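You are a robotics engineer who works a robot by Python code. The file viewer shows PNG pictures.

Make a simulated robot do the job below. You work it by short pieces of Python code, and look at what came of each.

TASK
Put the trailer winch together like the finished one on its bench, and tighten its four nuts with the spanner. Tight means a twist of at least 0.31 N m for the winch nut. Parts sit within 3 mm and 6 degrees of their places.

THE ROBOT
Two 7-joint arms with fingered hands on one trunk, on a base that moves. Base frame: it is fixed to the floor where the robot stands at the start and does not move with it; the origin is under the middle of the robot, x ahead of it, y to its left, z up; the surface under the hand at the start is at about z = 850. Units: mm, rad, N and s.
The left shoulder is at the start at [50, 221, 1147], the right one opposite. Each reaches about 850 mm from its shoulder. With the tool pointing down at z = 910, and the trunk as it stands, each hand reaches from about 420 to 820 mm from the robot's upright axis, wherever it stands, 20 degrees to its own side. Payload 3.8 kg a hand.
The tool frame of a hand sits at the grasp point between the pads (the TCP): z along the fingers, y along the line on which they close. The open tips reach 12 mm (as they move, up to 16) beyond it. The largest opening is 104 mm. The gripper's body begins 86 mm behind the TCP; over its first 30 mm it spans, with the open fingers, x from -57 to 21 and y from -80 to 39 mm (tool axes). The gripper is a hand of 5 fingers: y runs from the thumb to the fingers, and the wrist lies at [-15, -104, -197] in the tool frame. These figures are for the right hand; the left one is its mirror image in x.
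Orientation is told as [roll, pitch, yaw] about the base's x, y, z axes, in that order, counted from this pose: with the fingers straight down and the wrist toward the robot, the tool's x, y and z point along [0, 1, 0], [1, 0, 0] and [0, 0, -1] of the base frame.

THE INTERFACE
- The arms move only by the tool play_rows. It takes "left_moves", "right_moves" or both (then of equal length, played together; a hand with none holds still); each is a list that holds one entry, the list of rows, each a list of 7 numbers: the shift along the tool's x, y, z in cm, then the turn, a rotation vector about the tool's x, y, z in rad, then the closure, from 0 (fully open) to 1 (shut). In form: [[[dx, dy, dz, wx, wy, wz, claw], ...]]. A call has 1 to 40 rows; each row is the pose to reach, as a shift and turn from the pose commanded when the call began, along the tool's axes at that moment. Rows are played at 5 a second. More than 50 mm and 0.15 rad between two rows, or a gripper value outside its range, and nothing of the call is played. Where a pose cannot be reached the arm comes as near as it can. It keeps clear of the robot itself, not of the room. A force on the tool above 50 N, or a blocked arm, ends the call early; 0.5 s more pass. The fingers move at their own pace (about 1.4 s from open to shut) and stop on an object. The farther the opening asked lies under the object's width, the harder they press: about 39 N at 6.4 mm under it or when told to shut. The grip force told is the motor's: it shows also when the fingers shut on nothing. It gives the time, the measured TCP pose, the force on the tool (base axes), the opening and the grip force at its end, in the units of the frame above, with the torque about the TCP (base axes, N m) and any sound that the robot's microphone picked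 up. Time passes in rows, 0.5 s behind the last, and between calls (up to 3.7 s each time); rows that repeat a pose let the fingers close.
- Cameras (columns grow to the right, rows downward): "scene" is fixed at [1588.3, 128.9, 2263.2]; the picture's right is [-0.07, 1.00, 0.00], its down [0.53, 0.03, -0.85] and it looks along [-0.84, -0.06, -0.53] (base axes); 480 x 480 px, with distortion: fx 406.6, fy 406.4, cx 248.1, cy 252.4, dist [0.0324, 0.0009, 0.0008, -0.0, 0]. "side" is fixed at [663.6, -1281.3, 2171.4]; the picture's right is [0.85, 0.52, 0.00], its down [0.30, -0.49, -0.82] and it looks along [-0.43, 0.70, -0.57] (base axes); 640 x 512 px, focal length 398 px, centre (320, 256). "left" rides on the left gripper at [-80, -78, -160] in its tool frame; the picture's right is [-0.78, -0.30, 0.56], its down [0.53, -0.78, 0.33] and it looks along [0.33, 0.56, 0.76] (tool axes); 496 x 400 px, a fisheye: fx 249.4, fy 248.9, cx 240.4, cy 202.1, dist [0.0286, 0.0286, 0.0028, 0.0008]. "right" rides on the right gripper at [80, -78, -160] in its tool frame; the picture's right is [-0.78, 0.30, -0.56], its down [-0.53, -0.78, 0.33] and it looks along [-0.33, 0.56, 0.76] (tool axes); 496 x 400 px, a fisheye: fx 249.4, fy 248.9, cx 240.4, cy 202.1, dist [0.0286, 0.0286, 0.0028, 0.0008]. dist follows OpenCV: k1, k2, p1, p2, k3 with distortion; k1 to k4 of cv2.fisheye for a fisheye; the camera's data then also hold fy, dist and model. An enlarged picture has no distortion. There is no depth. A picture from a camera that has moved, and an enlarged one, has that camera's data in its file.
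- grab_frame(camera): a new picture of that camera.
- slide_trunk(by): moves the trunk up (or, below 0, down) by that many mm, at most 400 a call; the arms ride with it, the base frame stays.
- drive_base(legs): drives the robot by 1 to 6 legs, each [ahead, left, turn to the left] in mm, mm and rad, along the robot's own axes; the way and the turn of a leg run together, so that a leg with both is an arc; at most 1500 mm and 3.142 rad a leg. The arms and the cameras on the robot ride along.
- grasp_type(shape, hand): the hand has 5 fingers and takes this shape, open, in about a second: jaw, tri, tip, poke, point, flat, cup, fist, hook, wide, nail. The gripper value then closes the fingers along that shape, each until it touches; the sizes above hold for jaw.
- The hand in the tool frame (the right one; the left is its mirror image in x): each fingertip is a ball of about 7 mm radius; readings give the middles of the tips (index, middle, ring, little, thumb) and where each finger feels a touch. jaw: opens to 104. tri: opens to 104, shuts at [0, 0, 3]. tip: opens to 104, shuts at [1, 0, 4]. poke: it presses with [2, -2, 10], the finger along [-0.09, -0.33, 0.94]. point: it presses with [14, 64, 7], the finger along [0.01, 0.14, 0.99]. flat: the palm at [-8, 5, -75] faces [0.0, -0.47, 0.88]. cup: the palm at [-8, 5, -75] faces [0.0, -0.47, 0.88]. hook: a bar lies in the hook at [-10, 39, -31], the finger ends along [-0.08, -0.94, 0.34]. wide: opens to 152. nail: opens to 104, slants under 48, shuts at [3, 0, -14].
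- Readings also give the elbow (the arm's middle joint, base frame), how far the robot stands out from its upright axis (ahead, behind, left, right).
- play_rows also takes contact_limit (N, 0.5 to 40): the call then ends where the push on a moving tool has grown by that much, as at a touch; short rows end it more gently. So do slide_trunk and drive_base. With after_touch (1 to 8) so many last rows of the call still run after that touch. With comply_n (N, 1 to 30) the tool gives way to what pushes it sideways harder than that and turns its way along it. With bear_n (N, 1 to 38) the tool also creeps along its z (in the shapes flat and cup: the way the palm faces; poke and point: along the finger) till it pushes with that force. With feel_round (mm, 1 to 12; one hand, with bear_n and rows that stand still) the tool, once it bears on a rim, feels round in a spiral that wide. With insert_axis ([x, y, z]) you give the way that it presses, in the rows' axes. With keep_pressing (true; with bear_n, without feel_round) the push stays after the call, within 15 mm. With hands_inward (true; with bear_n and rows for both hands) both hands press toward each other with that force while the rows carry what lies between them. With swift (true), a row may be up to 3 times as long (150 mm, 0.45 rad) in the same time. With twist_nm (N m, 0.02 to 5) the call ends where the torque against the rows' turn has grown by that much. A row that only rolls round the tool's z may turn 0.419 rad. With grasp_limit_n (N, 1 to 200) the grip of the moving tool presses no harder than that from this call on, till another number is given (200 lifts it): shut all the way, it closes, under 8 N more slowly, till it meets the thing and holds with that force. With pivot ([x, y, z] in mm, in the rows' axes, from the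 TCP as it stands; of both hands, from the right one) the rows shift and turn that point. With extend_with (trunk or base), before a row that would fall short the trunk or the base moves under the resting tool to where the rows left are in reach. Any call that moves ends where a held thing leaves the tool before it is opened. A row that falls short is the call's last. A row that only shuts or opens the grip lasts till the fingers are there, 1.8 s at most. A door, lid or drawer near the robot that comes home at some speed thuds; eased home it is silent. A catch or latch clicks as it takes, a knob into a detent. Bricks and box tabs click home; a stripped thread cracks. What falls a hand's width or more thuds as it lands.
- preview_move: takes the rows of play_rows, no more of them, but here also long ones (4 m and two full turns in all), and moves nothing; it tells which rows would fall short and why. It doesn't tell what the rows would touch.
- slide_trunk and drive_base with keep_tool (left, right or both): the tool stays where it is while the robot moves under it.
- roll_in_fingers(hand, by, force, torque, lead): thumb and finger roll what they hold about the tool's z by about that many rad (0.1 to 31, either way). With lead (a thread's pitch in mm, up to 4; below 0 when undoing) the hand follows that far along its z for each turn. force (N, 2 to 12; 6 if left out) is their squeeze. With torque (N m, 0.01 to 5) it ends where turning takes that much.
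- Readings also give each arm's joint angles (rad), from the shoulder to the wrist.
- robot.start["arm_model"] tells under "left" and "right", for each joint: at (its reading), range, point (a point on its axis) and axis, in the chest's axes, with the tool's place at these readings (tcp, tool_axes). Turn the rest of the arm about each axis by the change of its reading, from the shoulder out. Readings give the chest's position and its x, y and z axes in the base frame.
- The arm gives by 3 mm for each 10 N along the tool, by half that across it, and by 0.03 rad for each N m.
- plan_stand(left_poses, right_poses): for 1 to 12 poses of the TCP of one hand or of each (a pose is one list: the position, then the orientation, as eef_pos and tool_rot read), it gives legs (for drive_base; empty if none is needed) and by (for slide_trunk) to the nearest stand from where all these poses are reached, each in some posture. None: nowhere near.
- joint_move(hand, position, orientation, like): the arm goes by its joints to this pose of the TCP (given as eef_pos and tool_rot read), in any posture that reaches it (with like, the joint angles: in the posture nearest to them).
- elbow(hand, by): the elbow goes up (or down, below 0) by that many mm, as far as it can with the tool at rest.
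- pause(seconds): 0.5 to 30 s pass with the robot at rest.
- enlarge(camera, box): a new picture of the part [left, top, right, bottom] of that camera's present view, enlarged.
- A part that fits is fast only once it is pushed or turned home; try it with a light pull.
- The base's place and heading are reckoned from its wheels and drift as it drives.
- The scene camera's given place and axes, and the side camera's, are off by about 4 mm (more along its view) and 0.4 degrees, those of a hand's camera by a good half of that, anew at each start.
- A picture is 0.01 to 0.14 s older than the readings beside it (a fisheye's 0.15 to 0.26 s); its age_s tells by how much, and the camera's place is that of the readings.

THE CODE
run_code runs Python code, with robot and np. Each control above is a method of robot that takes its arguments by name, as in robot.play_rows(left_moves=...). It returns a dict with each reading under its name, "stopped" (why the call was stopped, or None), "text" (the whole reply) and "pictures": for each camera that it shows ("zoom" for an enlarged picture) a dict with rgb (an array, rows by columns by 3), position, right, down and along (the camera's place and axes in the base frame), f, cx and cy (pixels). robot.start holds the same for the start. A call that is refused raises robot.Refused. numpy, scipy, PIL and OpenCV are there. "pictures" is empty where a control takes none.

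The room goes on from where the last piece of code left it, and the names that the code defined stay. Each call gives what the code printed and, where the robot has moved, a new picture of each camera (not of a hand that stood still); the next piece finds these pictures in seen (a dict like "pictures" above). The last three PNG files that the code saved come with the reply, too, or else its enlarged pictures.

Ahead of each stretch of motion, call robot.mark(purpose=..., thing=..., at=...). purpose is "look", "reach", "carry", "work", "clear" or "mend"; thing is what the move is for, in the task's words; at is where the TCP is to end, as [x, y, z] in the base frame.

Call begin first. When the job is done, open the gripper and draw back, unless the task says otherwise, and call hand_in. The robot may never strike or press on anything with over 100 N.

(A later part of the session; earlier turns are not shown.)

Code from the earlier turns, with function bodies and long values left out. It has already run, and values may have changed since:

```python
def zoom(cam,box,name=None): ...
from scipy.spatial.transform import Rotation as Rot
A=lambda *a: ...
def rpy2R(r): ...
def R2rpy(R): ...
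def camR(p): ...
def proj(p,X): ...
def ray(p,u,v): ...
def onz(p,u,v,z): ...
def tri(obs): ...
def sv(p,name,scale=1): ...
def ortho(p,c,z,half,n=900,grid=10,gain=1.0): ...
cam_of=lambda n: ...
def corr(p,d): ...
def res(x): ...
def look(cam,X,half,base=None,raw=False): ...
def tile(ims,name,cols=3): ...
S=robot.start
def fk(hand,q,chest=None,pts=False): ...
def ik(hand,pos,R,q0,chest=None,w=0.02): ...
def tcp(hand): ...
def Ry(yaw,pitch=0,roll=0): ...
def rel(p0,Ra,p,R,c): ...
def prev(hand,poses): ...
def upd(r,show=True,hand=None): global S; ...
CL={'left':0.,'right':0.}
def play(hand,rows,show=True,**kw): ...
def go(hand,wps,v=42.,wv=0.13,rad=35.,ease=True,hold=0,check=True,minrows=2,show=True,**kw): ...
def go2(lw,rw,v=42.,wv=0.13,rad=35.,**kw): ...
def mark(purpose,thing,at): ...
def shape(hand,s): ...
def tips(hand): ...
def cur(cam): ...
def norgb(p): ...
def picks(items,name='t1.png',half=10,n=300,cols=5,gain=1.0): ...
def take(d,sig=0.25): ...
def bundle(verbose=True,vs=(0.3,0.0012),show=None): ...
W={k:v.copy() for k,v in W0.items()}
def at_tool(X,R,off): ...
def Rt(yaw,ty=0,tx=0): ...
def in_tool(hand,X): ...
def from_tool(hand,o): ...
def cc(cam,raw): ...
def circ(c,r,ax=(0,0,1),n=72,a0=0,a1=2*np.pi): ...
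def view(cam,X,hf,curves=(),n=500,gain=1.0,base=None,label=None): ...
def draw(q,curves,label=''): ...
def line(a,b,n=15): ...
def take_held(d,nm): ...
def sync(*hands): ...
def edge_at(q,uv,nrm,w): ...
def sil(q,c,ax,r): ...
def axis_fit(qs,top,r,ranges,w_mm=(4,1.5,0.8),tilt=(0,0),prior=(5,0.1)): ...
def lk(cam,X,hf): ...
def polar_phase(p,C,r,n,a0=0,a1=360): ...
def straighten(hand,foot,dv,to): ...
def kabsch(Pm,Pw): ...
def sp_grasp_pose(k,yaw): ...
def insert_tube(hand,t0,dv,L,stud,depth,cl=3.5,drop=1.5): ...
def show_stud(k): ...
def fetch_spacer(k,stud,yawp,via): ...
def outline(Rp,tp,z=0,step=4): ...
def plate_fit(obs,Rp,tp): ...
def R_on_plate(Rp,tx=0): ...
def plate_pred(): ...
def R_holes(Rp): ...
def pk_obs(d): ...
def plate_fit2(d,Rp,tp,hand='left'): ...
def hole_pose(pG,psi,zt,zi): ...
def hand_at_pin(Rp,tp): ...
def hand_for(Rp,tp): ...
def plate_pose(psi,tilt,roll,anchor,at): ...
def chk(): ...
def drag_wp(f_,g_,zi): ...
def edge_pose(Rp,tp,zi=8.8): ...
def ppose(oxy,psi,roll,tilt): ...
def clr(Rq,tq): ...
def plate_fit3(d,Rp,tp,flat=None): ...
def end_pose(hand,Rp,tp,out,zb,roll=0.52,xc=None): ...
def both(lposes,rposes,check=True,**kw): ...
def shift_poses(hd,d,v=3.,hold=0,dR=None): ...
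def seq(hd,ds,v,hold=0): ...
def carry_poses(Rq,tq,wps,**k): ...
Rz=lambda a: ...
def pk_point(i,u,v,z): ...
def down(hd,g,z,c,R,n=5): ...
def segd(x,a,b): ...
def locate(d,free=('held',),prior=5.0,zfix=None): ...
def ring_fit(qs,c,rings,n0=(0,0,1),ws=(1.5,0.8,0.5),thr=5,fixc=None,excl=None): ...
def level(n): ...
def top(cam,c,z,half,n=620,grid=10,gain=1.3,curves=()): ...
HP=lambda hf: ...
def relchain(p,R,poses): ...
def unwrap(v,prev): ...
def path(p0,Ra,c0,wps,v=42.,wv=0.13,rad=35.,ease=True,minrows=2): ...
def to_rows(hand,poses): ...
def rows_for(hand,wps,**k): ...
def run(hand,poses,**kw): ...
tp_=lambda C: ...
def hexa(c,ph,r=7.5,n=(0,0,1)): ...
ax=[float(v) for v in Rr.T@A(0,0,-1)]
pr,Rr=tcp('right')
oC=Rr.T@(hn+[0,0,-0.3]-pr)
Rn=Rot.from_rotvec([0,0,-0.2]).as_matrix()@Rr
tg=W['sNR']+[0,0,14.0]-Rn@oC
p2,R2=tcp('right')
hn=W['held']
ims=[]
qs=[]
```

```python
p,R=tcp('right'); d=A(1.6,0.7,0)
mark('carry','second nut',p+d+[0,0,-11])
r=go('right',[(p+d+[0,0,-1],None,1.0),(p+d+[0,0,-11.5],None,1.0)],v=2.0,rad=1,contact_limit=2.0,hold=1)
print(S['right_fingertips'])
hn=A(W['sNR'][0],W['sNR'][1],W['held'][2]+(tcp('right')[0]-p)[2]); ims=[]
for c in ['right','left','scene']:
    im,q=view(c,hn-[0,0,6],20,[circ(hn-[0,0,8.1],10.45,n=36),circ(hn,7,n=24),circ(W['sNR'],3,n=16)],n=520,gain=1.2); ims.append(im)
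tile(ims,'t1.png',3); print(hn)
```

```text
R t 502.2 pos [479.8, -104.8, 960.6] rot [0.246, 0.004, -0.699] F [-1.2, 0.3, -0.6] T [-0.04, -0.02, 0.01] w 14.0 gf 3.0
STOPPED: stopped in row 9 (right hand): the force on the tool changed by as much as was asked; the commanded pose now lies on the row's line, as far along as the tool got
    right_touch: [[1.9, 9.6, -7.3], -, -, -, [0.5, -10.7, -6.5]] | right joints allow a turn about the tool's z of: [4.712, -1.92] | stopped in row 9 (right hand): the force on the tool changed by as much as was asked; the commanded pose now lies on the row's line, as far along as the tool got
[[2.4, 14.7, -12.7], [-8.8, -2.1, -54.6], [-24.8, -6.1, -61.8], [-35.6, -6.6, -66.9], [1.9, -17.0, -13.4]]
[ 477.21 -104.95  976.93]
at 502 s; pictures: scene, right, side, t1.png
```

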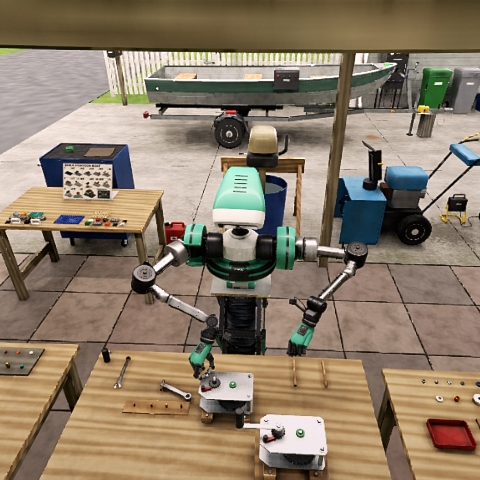

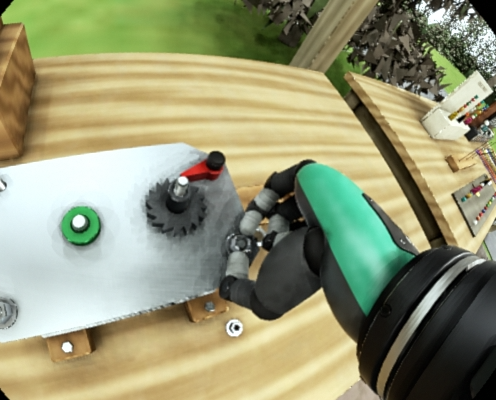

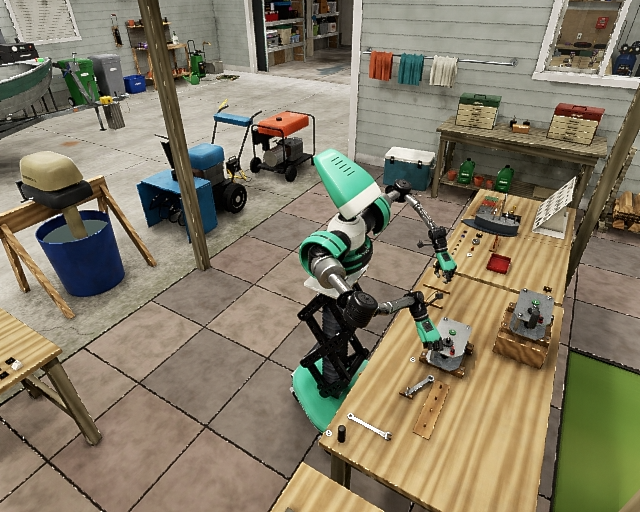

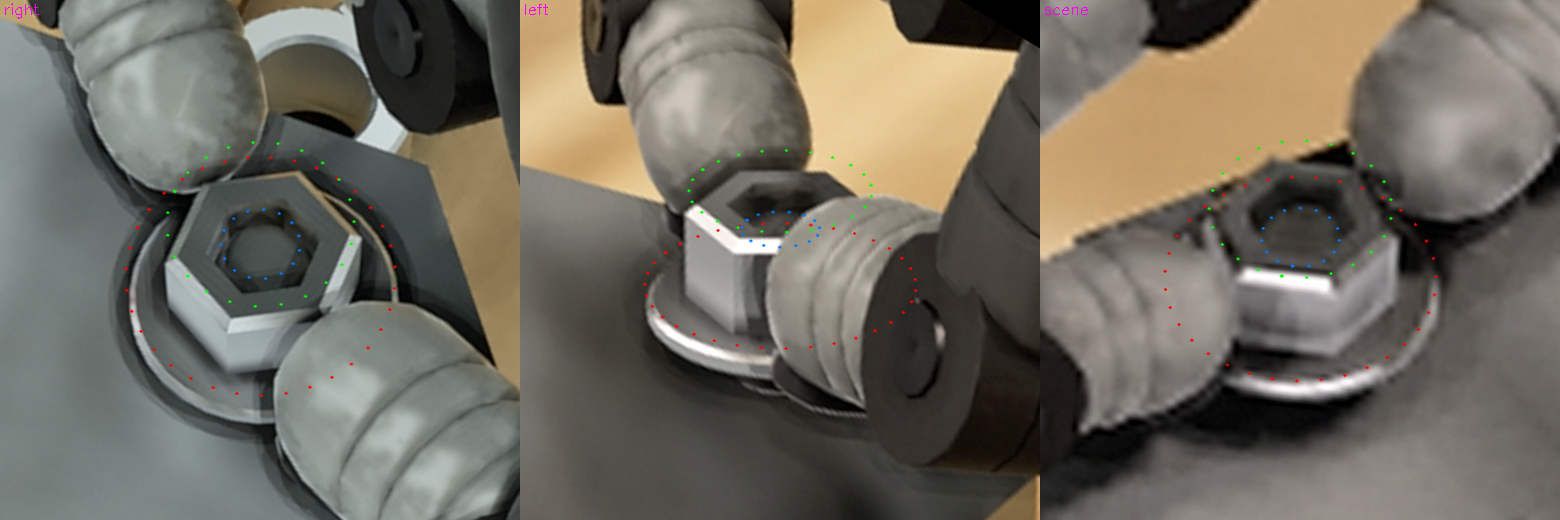

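```python
p,R=tcp('right'); piv=p+R@A(1.2,-0.7,-6.9); print(piv)
Rv=Ry(-0.7); pn=A(piv[0]-0.3,piv[1],0)-Rv@A(2.6,-0.3,0); pn[2]=959.9
print(pn)
mark('work','second nut',pn)
c1=1-21/104
r=run('right',[(p,R,c1)]+path(p,R,c1,[(pn,Rv,c1)],v=10,wv=0.1))
print(S['right_fingertips'])
hn=A(W['sNR'][0],W['sNR'][1],975.7); ims=[]
for c in ['right','left','scene']:
    im,q=view(c,hn-[0,0,6],24,[circ(hn-[0,0,8.1],10.45,n=36),circ(hn,7,n=24),circ(W['sNR'],3,n=16)],n=520,gain=1.2); ims.append(im)
tile(ims,'t1.png',3); print(hn)
```

```text
[ 478.95 -104.76  967.59]
[ 477.21 -106.94  959.9 ]
R t 504.3 pos [477.9, -107.4, 961.3] rot [-0.001, -0.002, -0.702] F [-0.4, 0.1, -0.1] T [-0.02, -0.04, 0.04] w 21.9 gf 0.2
    right joints allow a turn about the tool's z of: [4.538, -1.396]
[[1.8, 16.8, -13.4], [-8.7, -4.2, -47.4], [-25.1, -6.2, -55.3], [-36.0, -7.9, -61.4], [2.0, -18.7, -14.7]]
[ 477.21 -104.95  975.7 ]
at 504 s; pictures: scene, right, side, t1.png
```

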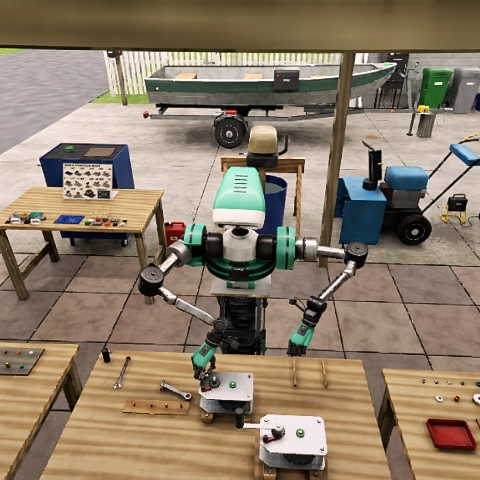

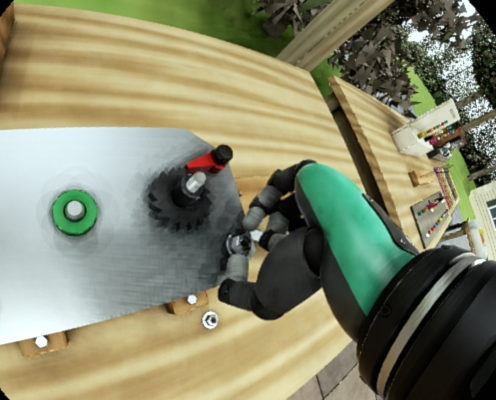

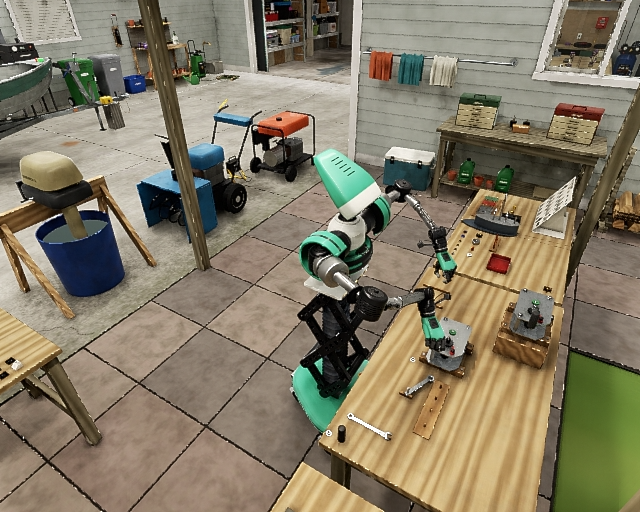

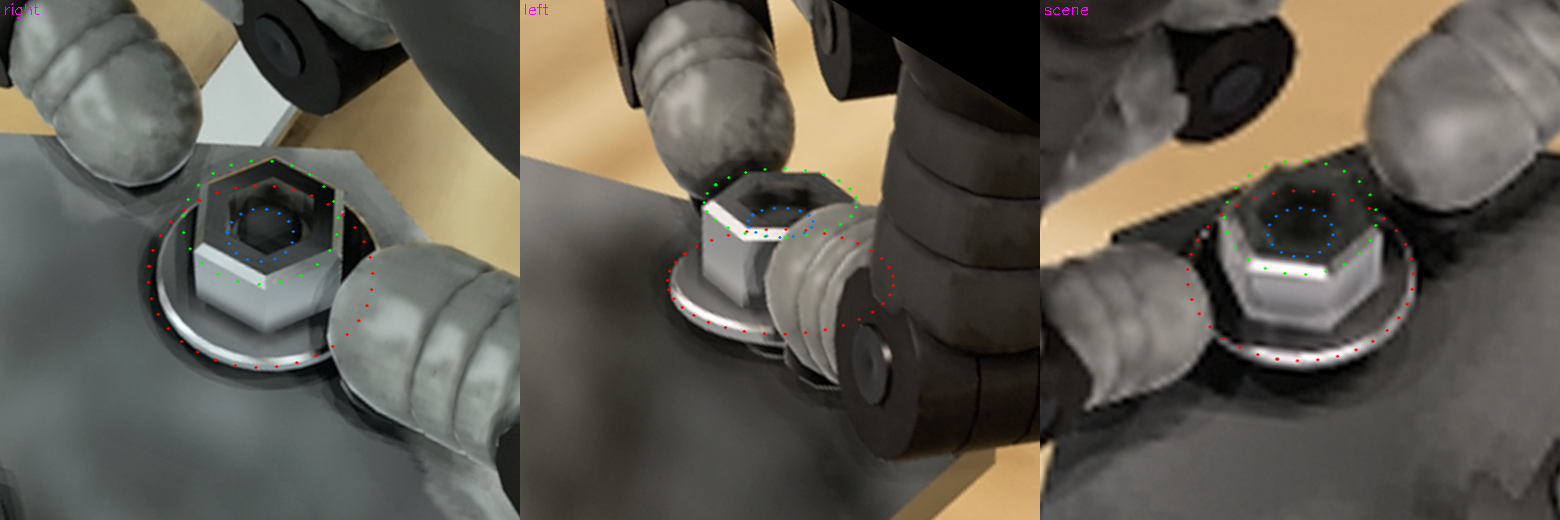

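```python
T=tips('right'); ims=[]
for c in ['right','left','scene']:
    im,q=view(c,hn-[0,0,3],30,[],n=520,gain=1.2)
    cv=[circ(T[i],7,ax=T[i]-q['position'],n=36) for i in (0,4)]
    ims.append(draw(q,cv,c))
tile(ims,'t1.png',3); print(T[[0,4]])
```

```text
[[ 491.88 -116.85  974.73]
 [ 464.9   -93.77  975.96]]
at 504 s; pictures: t1.png
```

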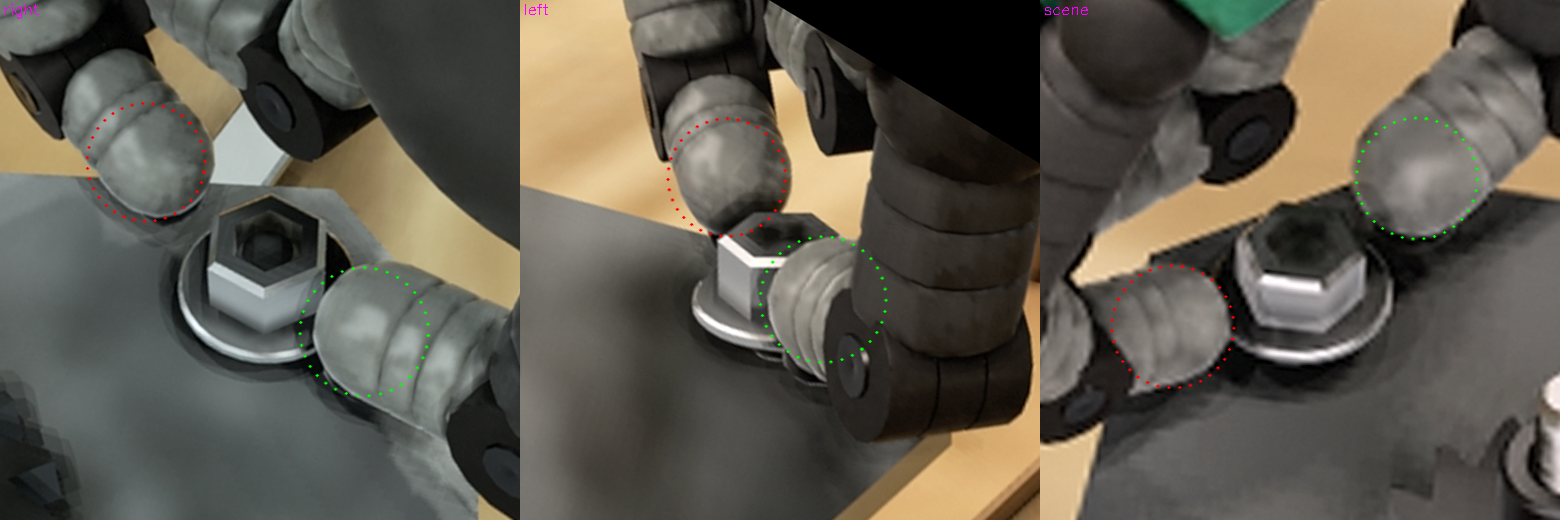

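```python
p,R=tcp('right')
mark('work','second nut',p+[0,0,-5.5])
r=run('right',[(p+[0,0,-1.3],R,CL['right'])])
r=robot.roll_in_fingers(hand='right',by=26,force=5,lead=1.15,torque=0.035); upd(r,True,'right'); print(S['right_fingertips'])
hn=A(W['sNR'][0],W['sNR'][1],971.1); ims=[]
for c in ['right','left','scene']:
    im,q=view(c,hn-[0,0,6],20,[circ(hn-[0,0,8.1],10.45,n=36),circ(hn,7,n=24),circ(W['sNR'],3,n=16)],n=520,gain=1.2); ims.append(im)
tile(ims,'t1.png',3); print(hn)
```

```text
R t 504.9 pos [477.1, -107.2, 959.7] rot [0.001, -0.002, -0.702] F [-1.1, 0.1, 0.9] T [-0.02, 0.01, 0.01] w 21.9 gf 0.0
    right joints allow a turn about the tool's z of: [4.538, -1.396]
R t 560.4 pos [477.2, -109.1, 954.6] rot [-0.001, -0.006, -0.704] F [0.4, -5.0, -1.8] T [0.01, 0.0, 0.06] w 22.7 gf 0.0
STOPPED: the twist at the wrist rose to the torque asked for
    left_mean force: [-0.13, -0.06, 0.09] | right_mean force: [-0.13, -0.19, 0.27] | right_touch: [[6.1, 15.3, -6.7], -, -, -, [1.4, -15.4, -7.0]] | fingers rolled: 17.506 | strokes: 27 | stopped: the twist at the wrist rose to the torque asked for
[[3.2, 19.2, -13.9], [-9.1, -2.4, -49.9], [-24.7, -5.9, -56.8], [-36.2, -6.4, -63.4], [-2.2, -17.2, -15.2]]
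[ 477.21 -104.95  971.1 ]
at 560 s; pictures: scene, right, side, t1.png
```

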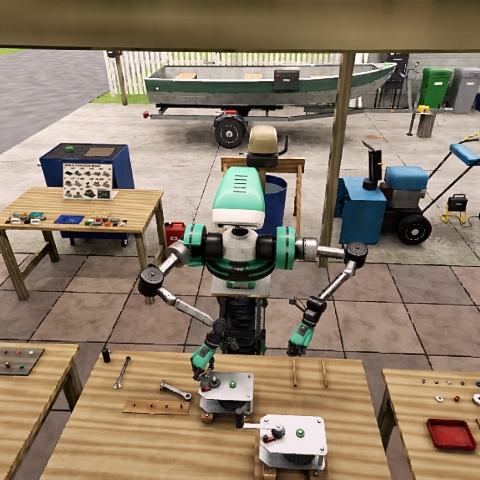

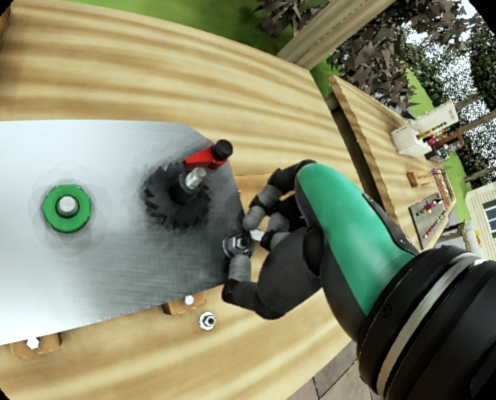

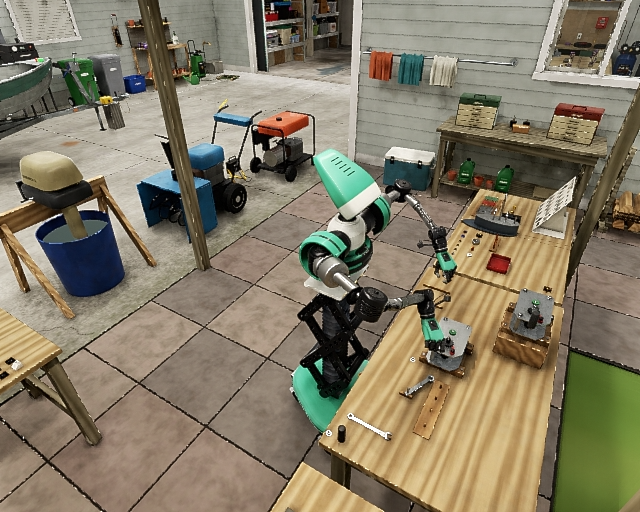

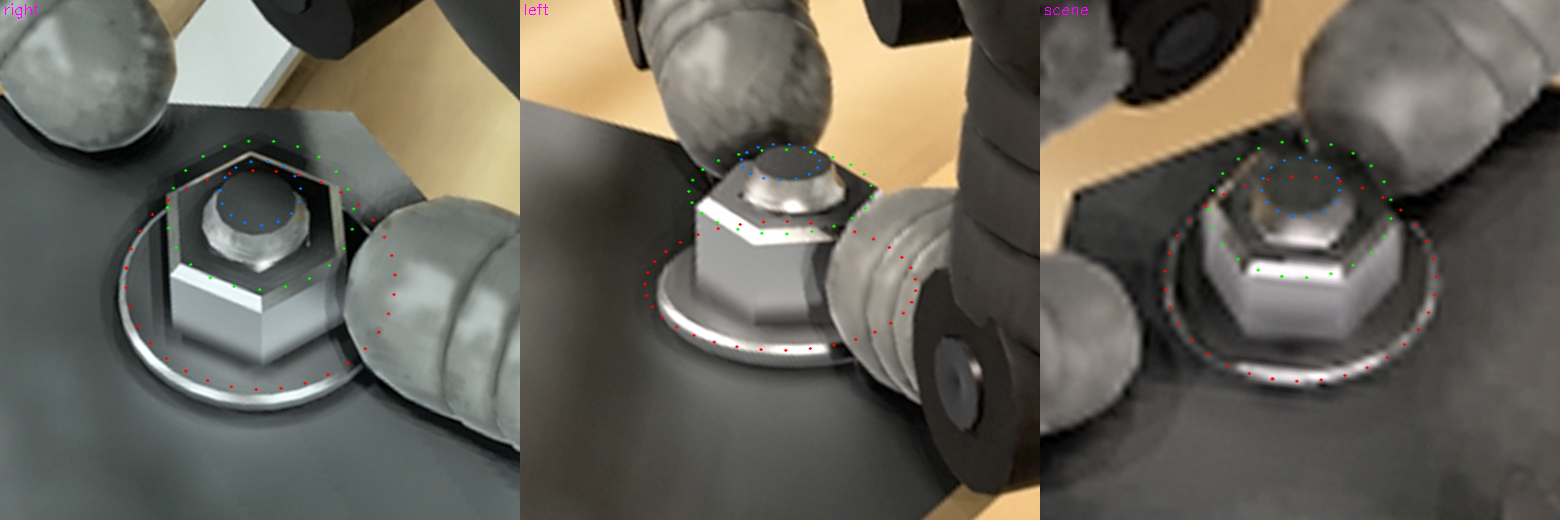

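```python
p,R=tcp('right'); c1=1-26/104; CL['right']=c1
RB=Ry(-0.8); tg=A(406.3,-117.6,857)-RB@A(2.6,0,0)
mark('reach','third nut',tg)
ps=[(p+[0,0.5,1],R,c1)]+path(p+[0,0.5,1],R,c1,[(p+[0,0,38],R,c1),(A(402,-123,990),RB,c1),(tg+[-2,-2,40],RB,c1),(tg,RB,c1)],v=32,rad=[20,35,10])
r=run('right',ps+[ps[-1]])
print(S['right_fingertips'])
im=top('right',(406.3,-117.6),851.3,36,n=600,curves=[circ([406.3,-117.6,851.3],10.45)])
im2,q=view('left',A(406.3,-117.6,858),45,[circ([406.3,-117.6,851.3],10.45,n=36)],n=600)
tile([im,im2],'t1.png',2)
```

```text
R t 563.2 pos [403.6, -116.8, 858.1] rot [0.004, -0.002, -0.795] F [-0.3, 0.1, -0.6] T [0.01, 0.02, 0.02] w 25.9 gf 0.0
    right joints allow a turn about the tool's z of: [4.538, -1.745]
[[2.1, 19.0, -13.2], [-9.0, -3.0, -46.3], [-24.4, -7.1, -56.0], [-36.0, -8.4, -61.2], [3.0, -20.8, -15.8]]
at 563 s; pictures: scene, right, side, t1.png
```

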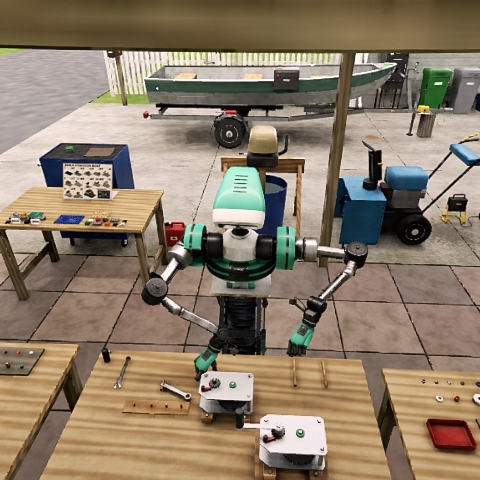

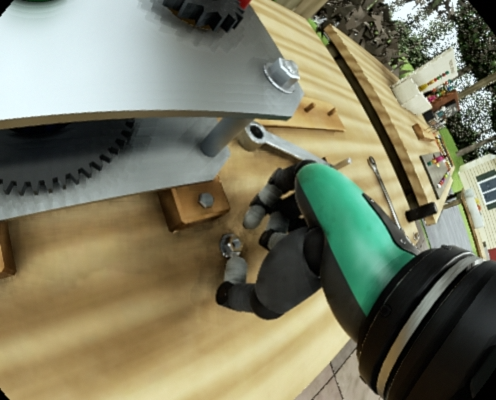

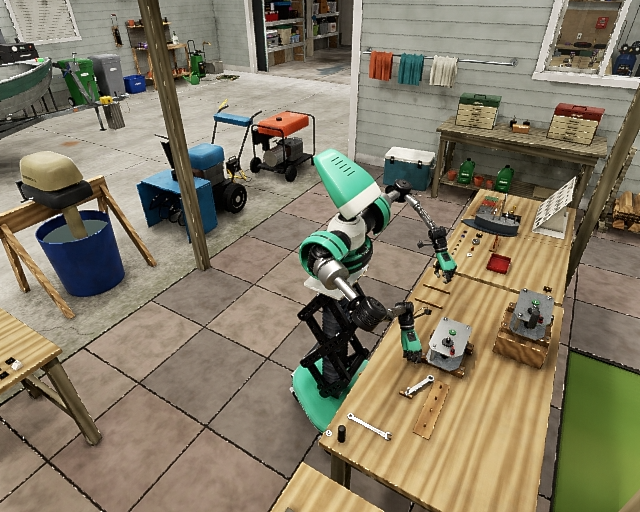

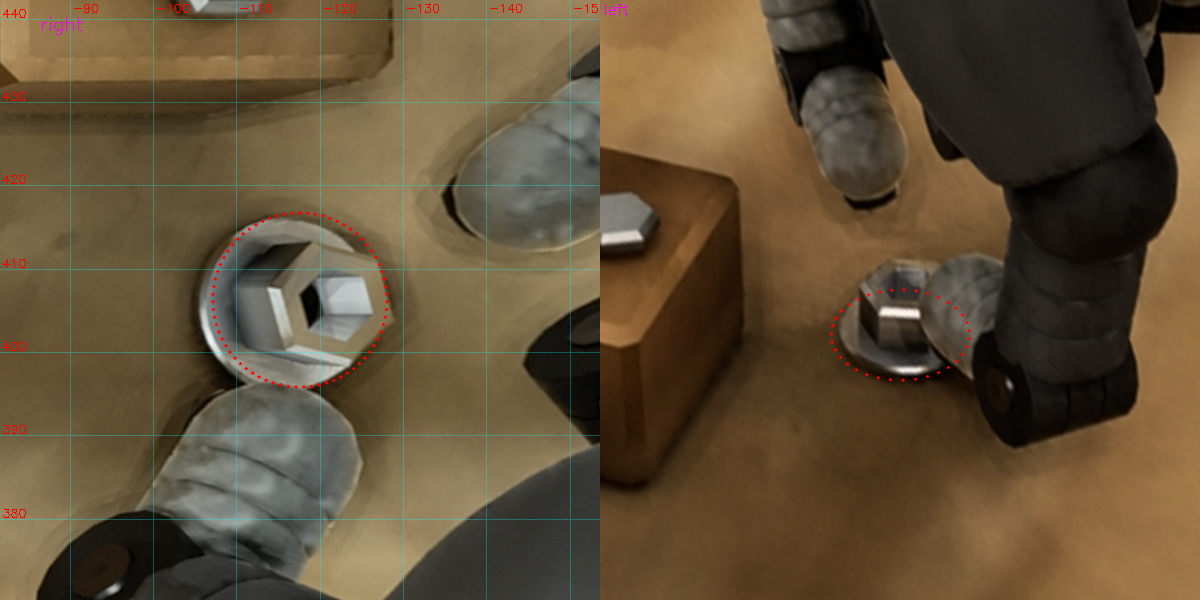

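```python
p,R=tcp('right'); t=A(p[0]+0.9,p[1]-1.6,0)
mark('reach','third nut',t+[0,0,843])
r=go('right',[(t+[0,0,851],None,None),(t+[0,0,841],None,None)],v=3.5,rad=2,contact_limit=3)
print(S['right_fingertips'])
im=top('right',(406.3,-117.6),851.3,30,n=500,curves=[circ([406.3,-117.6,851.3],10.45)])
ok=r['stopped'] is not None and tcp('right')[0][2]<845
if ok:
    r=play('right',[[0,0,0,0,0,0,1.0]]*3,grasp_limit_n=5,bear_n=3)
    print(S['right_fingertips'])
    pr,Rr=tcp('right')
    mark('carry','third nut',pr+[0,0,24])
    r=go('right',[(pr+[0,0,24],None,None)],v=8,hold=1)
    print(S['right_fingertips'])
    p2,R2=tcp('right'); oC=A(2.8,-0.3,-15.6); hn=p2+R2@oC; W['held']=hn
    ims=[im]
    for c in ['right','left']:
        im,q=view(c,hn-[0,0,6],24,[circ(hn-[0,0,8.1],10.45,n=36),circ(hn,7,n=24)],n=500,gain=1.3); ims.append(im)
    tile(ims,'t1.png',3); print(hn)
else: sv(im,'t1.png')
```

```text
R t 565.2 pos [405.6, -119.0, 843.2] rot [0.004, -0.004, -0.795] F [0.9, 0.0, 0.5] T [-0.01, -0.03, 0.0] w 26.6 gf 0.1
STOPPED: stopped in row 7 (right hand): the force on the tool changed by as much as was asked; the commanded pose now lies on the row's line, as far along as the tool got
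    right_touch: [[5.3, 15.8, -7.1], -, -, -, -] | right joints allow a turn about the tool's z of: [4.538, -0.873] | stopped in row 7 (right hand): the force on the tool changed by as much as was asked; the commanded pose now lies on the row's line, as far along as the tool got
[[1.9, 19.7, -13.8], [-9.0, -3.0, -46.3], [-24.4, -7.1, -56.0], [-36.0, -8.4, -61.2], [2.2, -21.0, -15.6]]
R t 567.2 pos [404.8, -118.3, 843.2] rot [0.005, -0.004, -0.795] F [-0.6, -0.6, 4.1] T [-0.01, -0.03, -0.01] w 14.9 gf 5.3
    left_mean force: [-0.23, 0.04, -0.25] | right_mean force: [-0.6, -0.81, 3.84] | right_touch: [[2.8, 10.1, -6.9], -, -, -, [1.6, -10.7, -7.6]] | right joints allow a turn about the tool's z of: [4.538, -0.873]
[[3.7, 14.7, -13.6], [-9.9, -3.5, -56.2], [-24.6, -6.0, -62.8], [-36.3, -5.7, -69.4], [2.5, -16.0, -14.8]]
R t 568.5 pos [405.5, -118.5, 866.8] rot [0.004, -0.002, -0.795] F [0.2, 0.2, 0.5] T [-0.02, -0.02, 0.0] w 14.3 gf 4.9
    right_touch: [[2.4, 9.6, -7.4], -, -, -, [0.5, -11.5, -7.9]] | right joints allow a turn about the tool's z of: [4.538, -1.745]
[[2.8, 13.3, -12.6], [-9.3, -2.8, -57.0], [-25.5, -6.4, -64.5], [-36.3, -5.7, -69.4], [2.5, -16.0, -14.8]]
[ 407.22 -116.35  882.41]
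at 569 s; pictures: scene, right, side, t1.png
```

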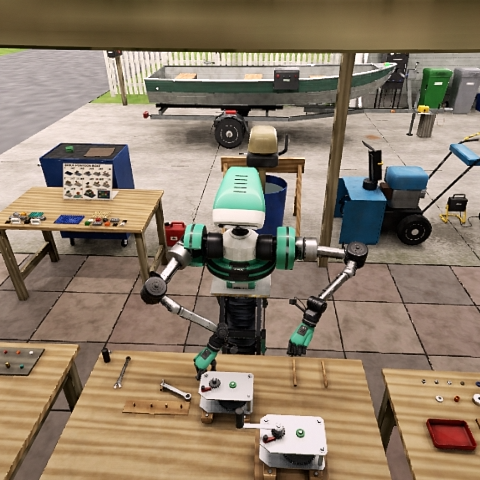

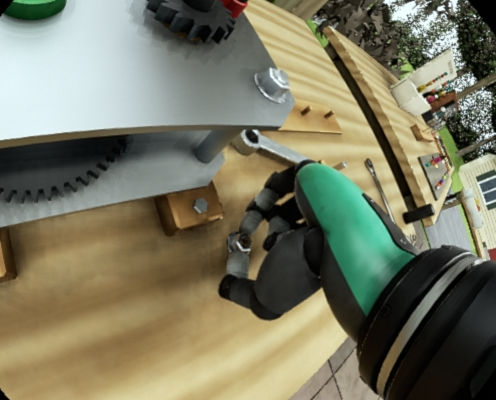

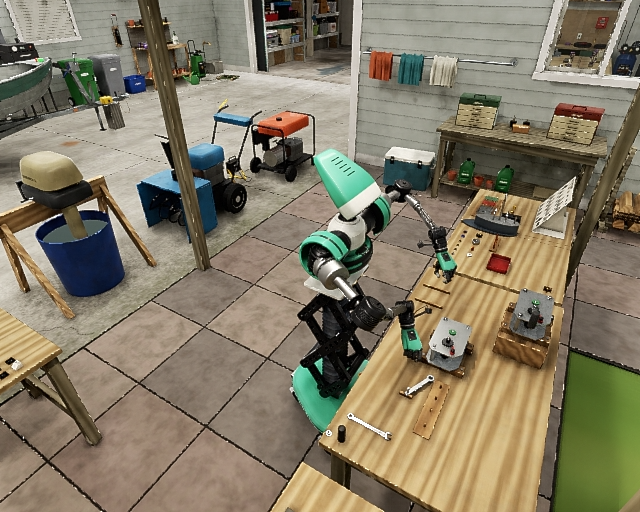

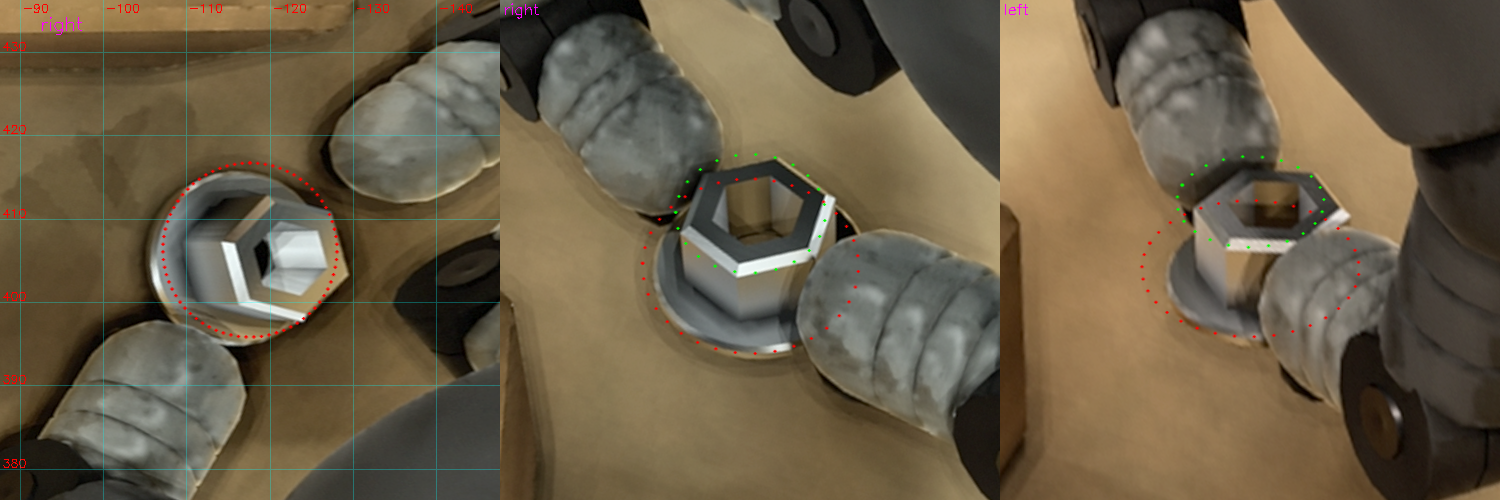

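```python
pr,Rr=tcp('right'); oC=A(2.3,-1.0,-15.6)
Rn=Ry(-0.35)
tg=W['sFL']+[0,0,14.0]-Rn@oC
mark('carry','third nut',tg)
r=go('right',[(A(402,-119,985),Rr,None),(A(445,-15,1008),Ry(-0.55),None),(tg+[-3,-3,16],Rn,None),(tg,Rn,None)],v=32,rad=[40,45,12],hold=1)
p2,R2=tcp('right'); W['held']=p2+R2@oC; print(S['right_joint angles'])
picks([('right','held',14),('left','held',14),('side','held',14),('scene','held',14),('right','pin',10),('right','axle',10),('right','sNL',10),('right','sNR',10),('left','pin',10),('left','axle',10),('left','sNL',10),('left','sNR',10)],gain=1.2,n=360,cols=4)
```

```text
R t 572.0 pos [565.5, 68.6, 973.2] rot [0.001, 0.006, -0.351] F [0.8, 0.6, 0.0] T [-0.01, 0.02, 0.0] w 14.2 gf 3.2
    right_touch: [[2.3, 8.9, -6.6], -, -, -, [2.0, -11.4, -6.9]] | right joints allow a turn about the tool's z of: [0.524, -1.222]
[1.525, -0.024, -1.864, 1.121, -2.176, 1.292, -1.447]
at 572 s; pictures: scene, right, side, t1.png
```

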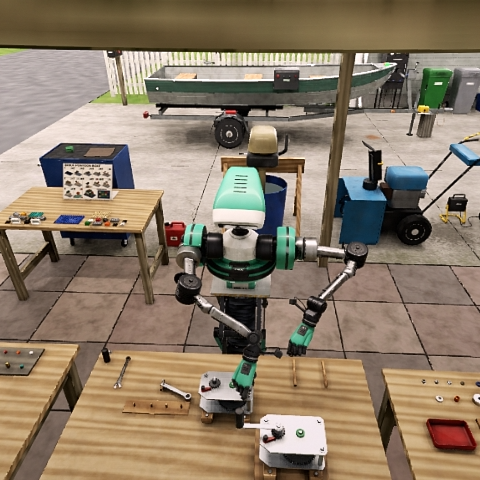

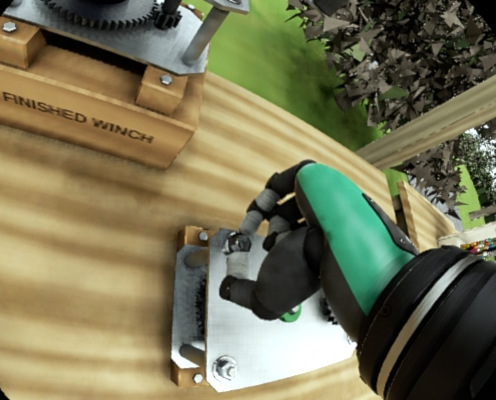

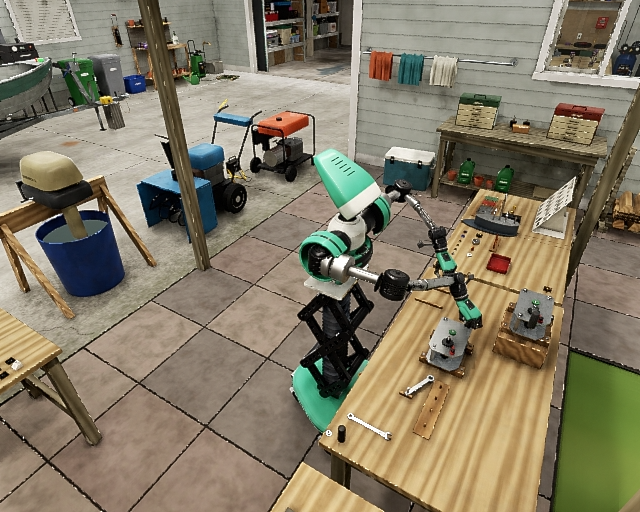

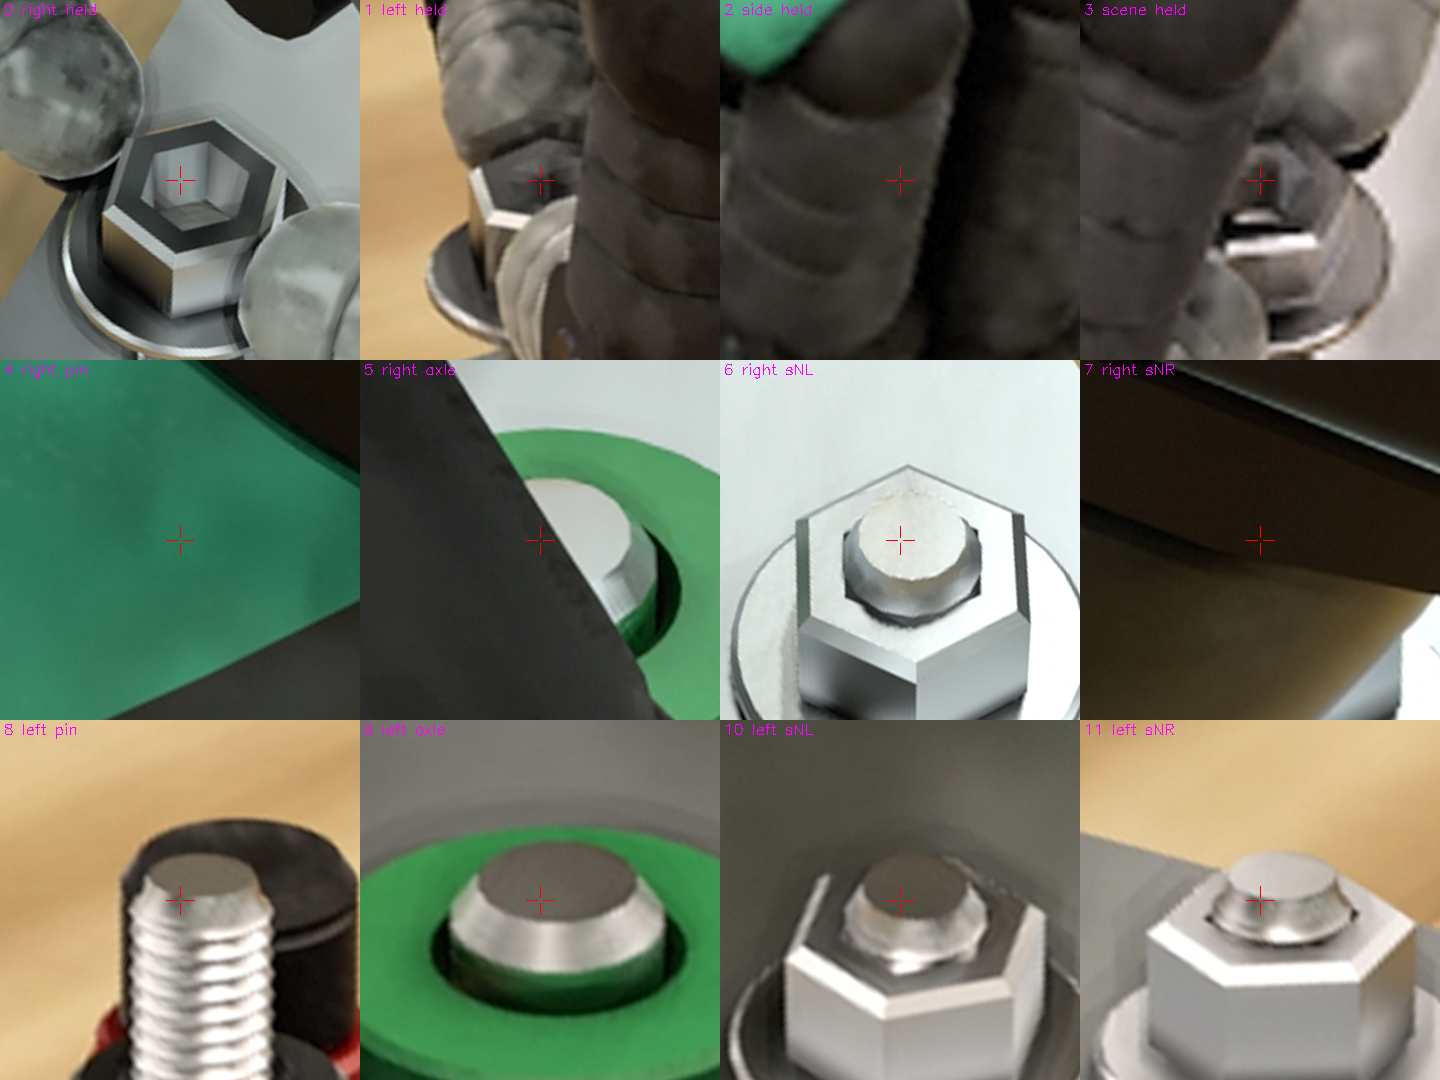

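```python
locate({0:(196,187),1:(551,176),3:(1268,186),5:(550,541),6:(913,536),8:(202,876),9:(556,881),10:(917,887),11:(1284,874)})
hn=W['held']; ims=[];qs=[]
for c in ['right','left','scene']:
    im,q=view(c,hn-[0,0,11],24,[circ(hn-[0,0,8.1],10.45,n=36),circ(hn,7,n=24),circ(W['sFL'],3,n=16),circ(W['sFL']-[0,0,12.3],4.5,n=16)],n=520,gain=1.2); ims.append(im); qs.append(q)
tile(ims,'t1.png',3); print(W['sFL']-hn)
```

```text
left view [ 0.21 -0.41  1.51] [ 2.38  0.99 -0.27]
right view [-0.32 -0.91  0.32] [ 1.02 -1.02  1.39]
res(sigma) [1.  0.2 1.6 1.3 0.4 0.4 0.9 0.3 0.3]
held [565.01  71.22 988.36] moved [-0.42  0.16 -0.44]
[  0.44  -0.31 -14.74]
at 572 s; pictures: t1.png
```

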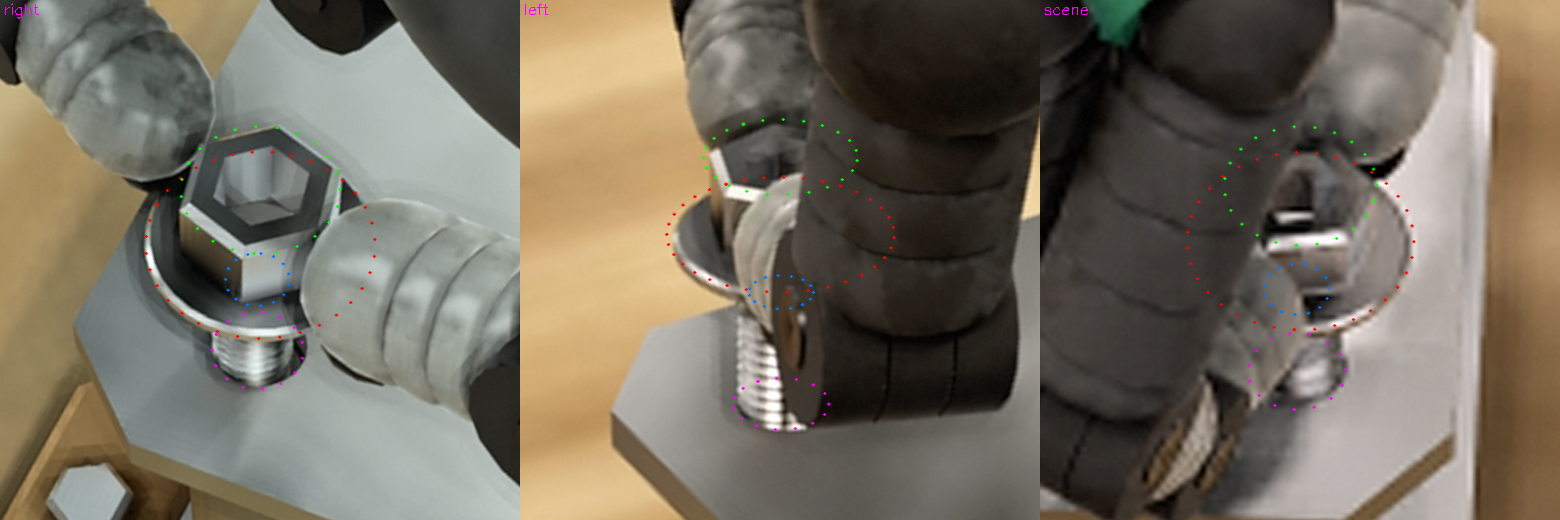

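```python
p,R=tcp('right'); d=A(0.7,-0.2,0)
mark('carry','third nut',p+d+[0,0,-13])
r=go('right',[(p+d+[0,0,-1],None,1.0),(p+d+[0,0,-13.2],None,1.0)],v=2.0,rad=1,contact_limit=2.0,hold=1)
print(S['right_fingertips'])
hn=A(W['sFL'][0],W['sFL'][1],975.7); ims=[]; print(W['held'][2]+(tcp('right')[0]-p)[2])
for c in ['right','left','scene']:
    im,q=view(c,hn-[0,0,6],20,[circ(hn-[0,0,8.1],10.45,n=36),circ(hn,7,n=24),circ(W['sFL'],3,n=16)],n=520,gain=1.2); ims.append(im)
tile(ims,'t1.png',3); print(hn)
```

```text
R t 574.2 pos [567.3, 66.6, 960.6] rot [0.003, 0.004, -0.352] F [-0.7, -0.7, -0.5] T [-0.01, -0.02, 0.05] w 14.3 gf 3.0
STOPPED: stopped in row 9 (right hand): the force on the tool changed by as much as was asked; the commanded pose now lies on the row's line, as far along as the tool got
    right_touch: [[3.6, 7.7, -7.9], -, -, -, [4.2, -12.1, -9.1]] | right joints allow a turn about the tool's z of: [0.524, -1.222] | stopped in row 9 (right hand): the force on the tool changed by as much as was asked; the commanded pose now lies on the row's line, as far along as the tool got
[[2.7, 12.8, -14.6], [-8.6, -3.0, -54.3], [-24.8, -6.2, -60.5], [-35.2, -7.1, -66.8], [2.5, -17.3, -14.0]]
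975.7649324246975
[565.45  70.9  975.7 ]
at 574 s; pictures: scene, right, side, t1.png
```

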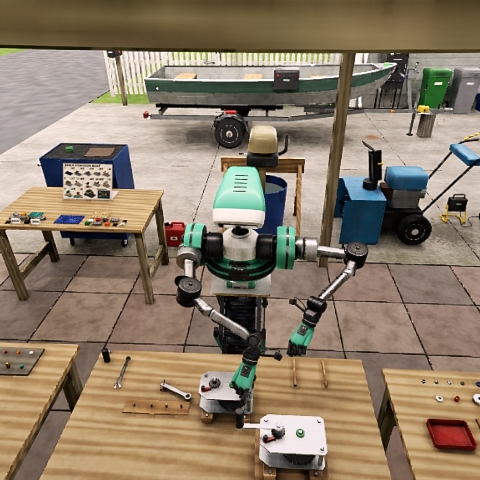

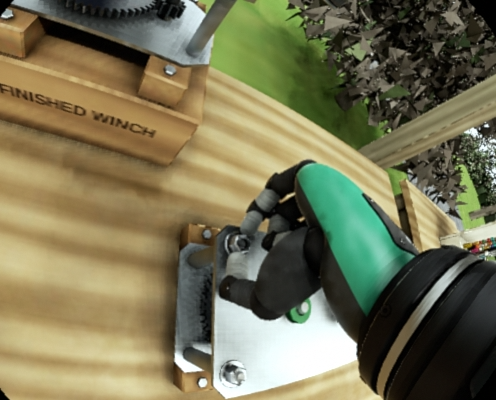

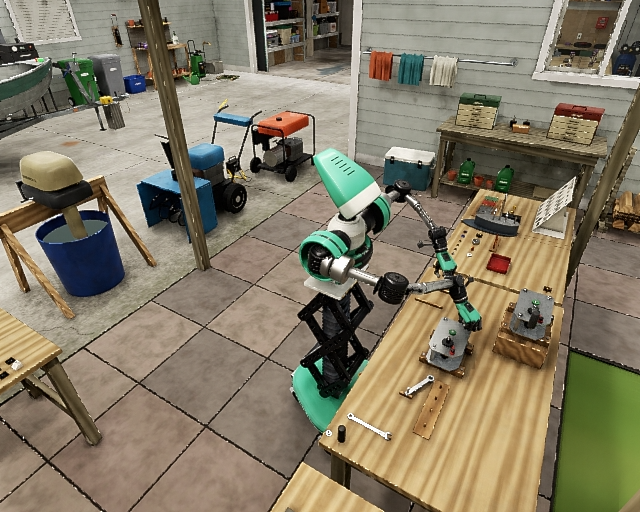

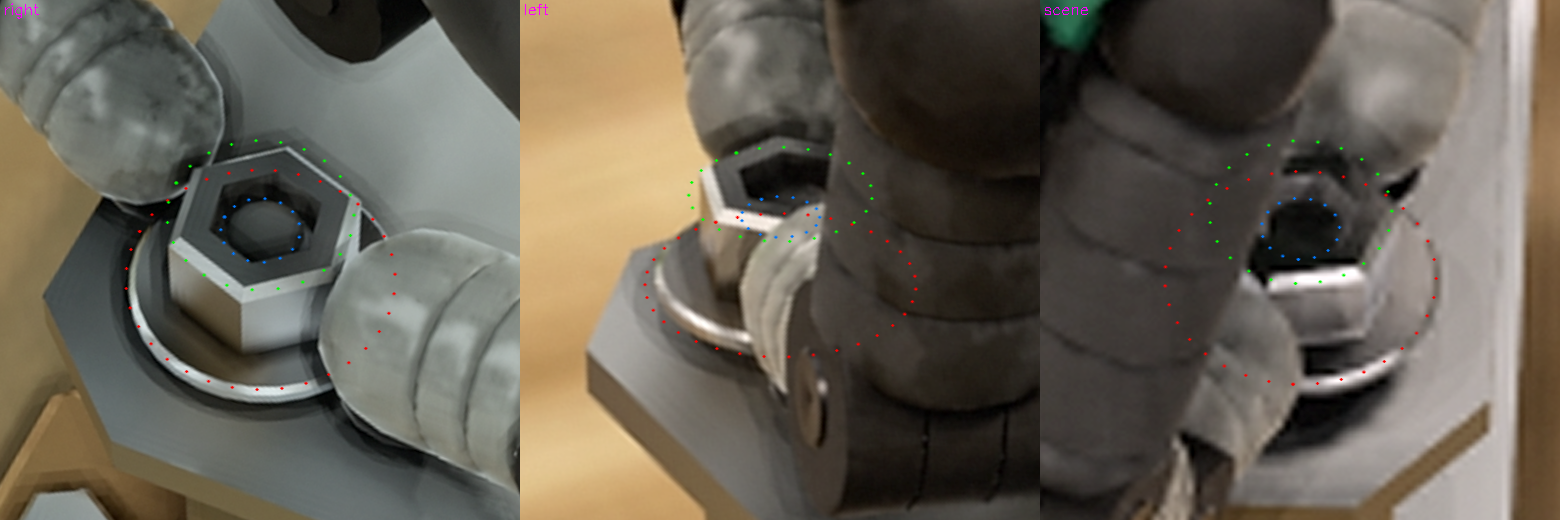

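```python
p,R=tcp('right')
mark('work','third nut',p+[0,0,-5])
r=run('right',[(p+R@A(0.3,-1.6,0.6),R,1.0)])
r=robot.roll_in_fingers(hand='right',by=26,force=5,lead=1.2,torque=0.035); upd(r,True,'right'); print(S['right_fingertips'])
hn=A(W['sFL'][0],W['sFL'][1],971.1); ims=[]
for c in ['right','left','scene']:
    im,q=view(c,hn-[0,0,6],20,[circ(hn-[0,0,8.1],10.45,n=36),circ(hn,7,n=24),circ(W['sFL'],3,n=16)],n=520,gain=1.2); ims.append(im)
tile(ims,'t1.png',3); print(hn)
```

```text
R t 574.6 pos [567.2, 66.7, 960.5] rot [0.003, 0.004, -0.352] F [1.4, -0.2, -0.2] T [0.0, 0.02, -0.03] w 14.3 gf 3.1
    right_touch: [[3.5, 9.5, -7.9], -, -, -, [3.6, -11.3, -7.8]] | right joints allow a turn about the tool's z of: [0.524, -1.222]
R t 628.1 pos [566.6, 66.0, 955.4] rot [0.0, 0.004, -0.352] F [2.2, -1.8, -1.5] T [-0.05, -0.02, 0.0] w 21.8 gf 0.0
STOPPED: the twist at the wrist rose to the torque asked for
    right_touch: [-, -, -, -, [3.0, -14.3, -6.8]] | fingers rolled: 17.034 | strokes: 27 | stopped: the twist at the wrist rose to the torque asked for
[[2.1, 18.7, -14.1], [-9.6, -2.7, -46.2], [-25.0, -6.1, -55.4], [-36.2, -8.2, -60.3], [1.7, -18.0, -13.8]]
[565.45  70.9  971.1 ]
at 628 s; pictures: scene, right, side, t1.png
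```

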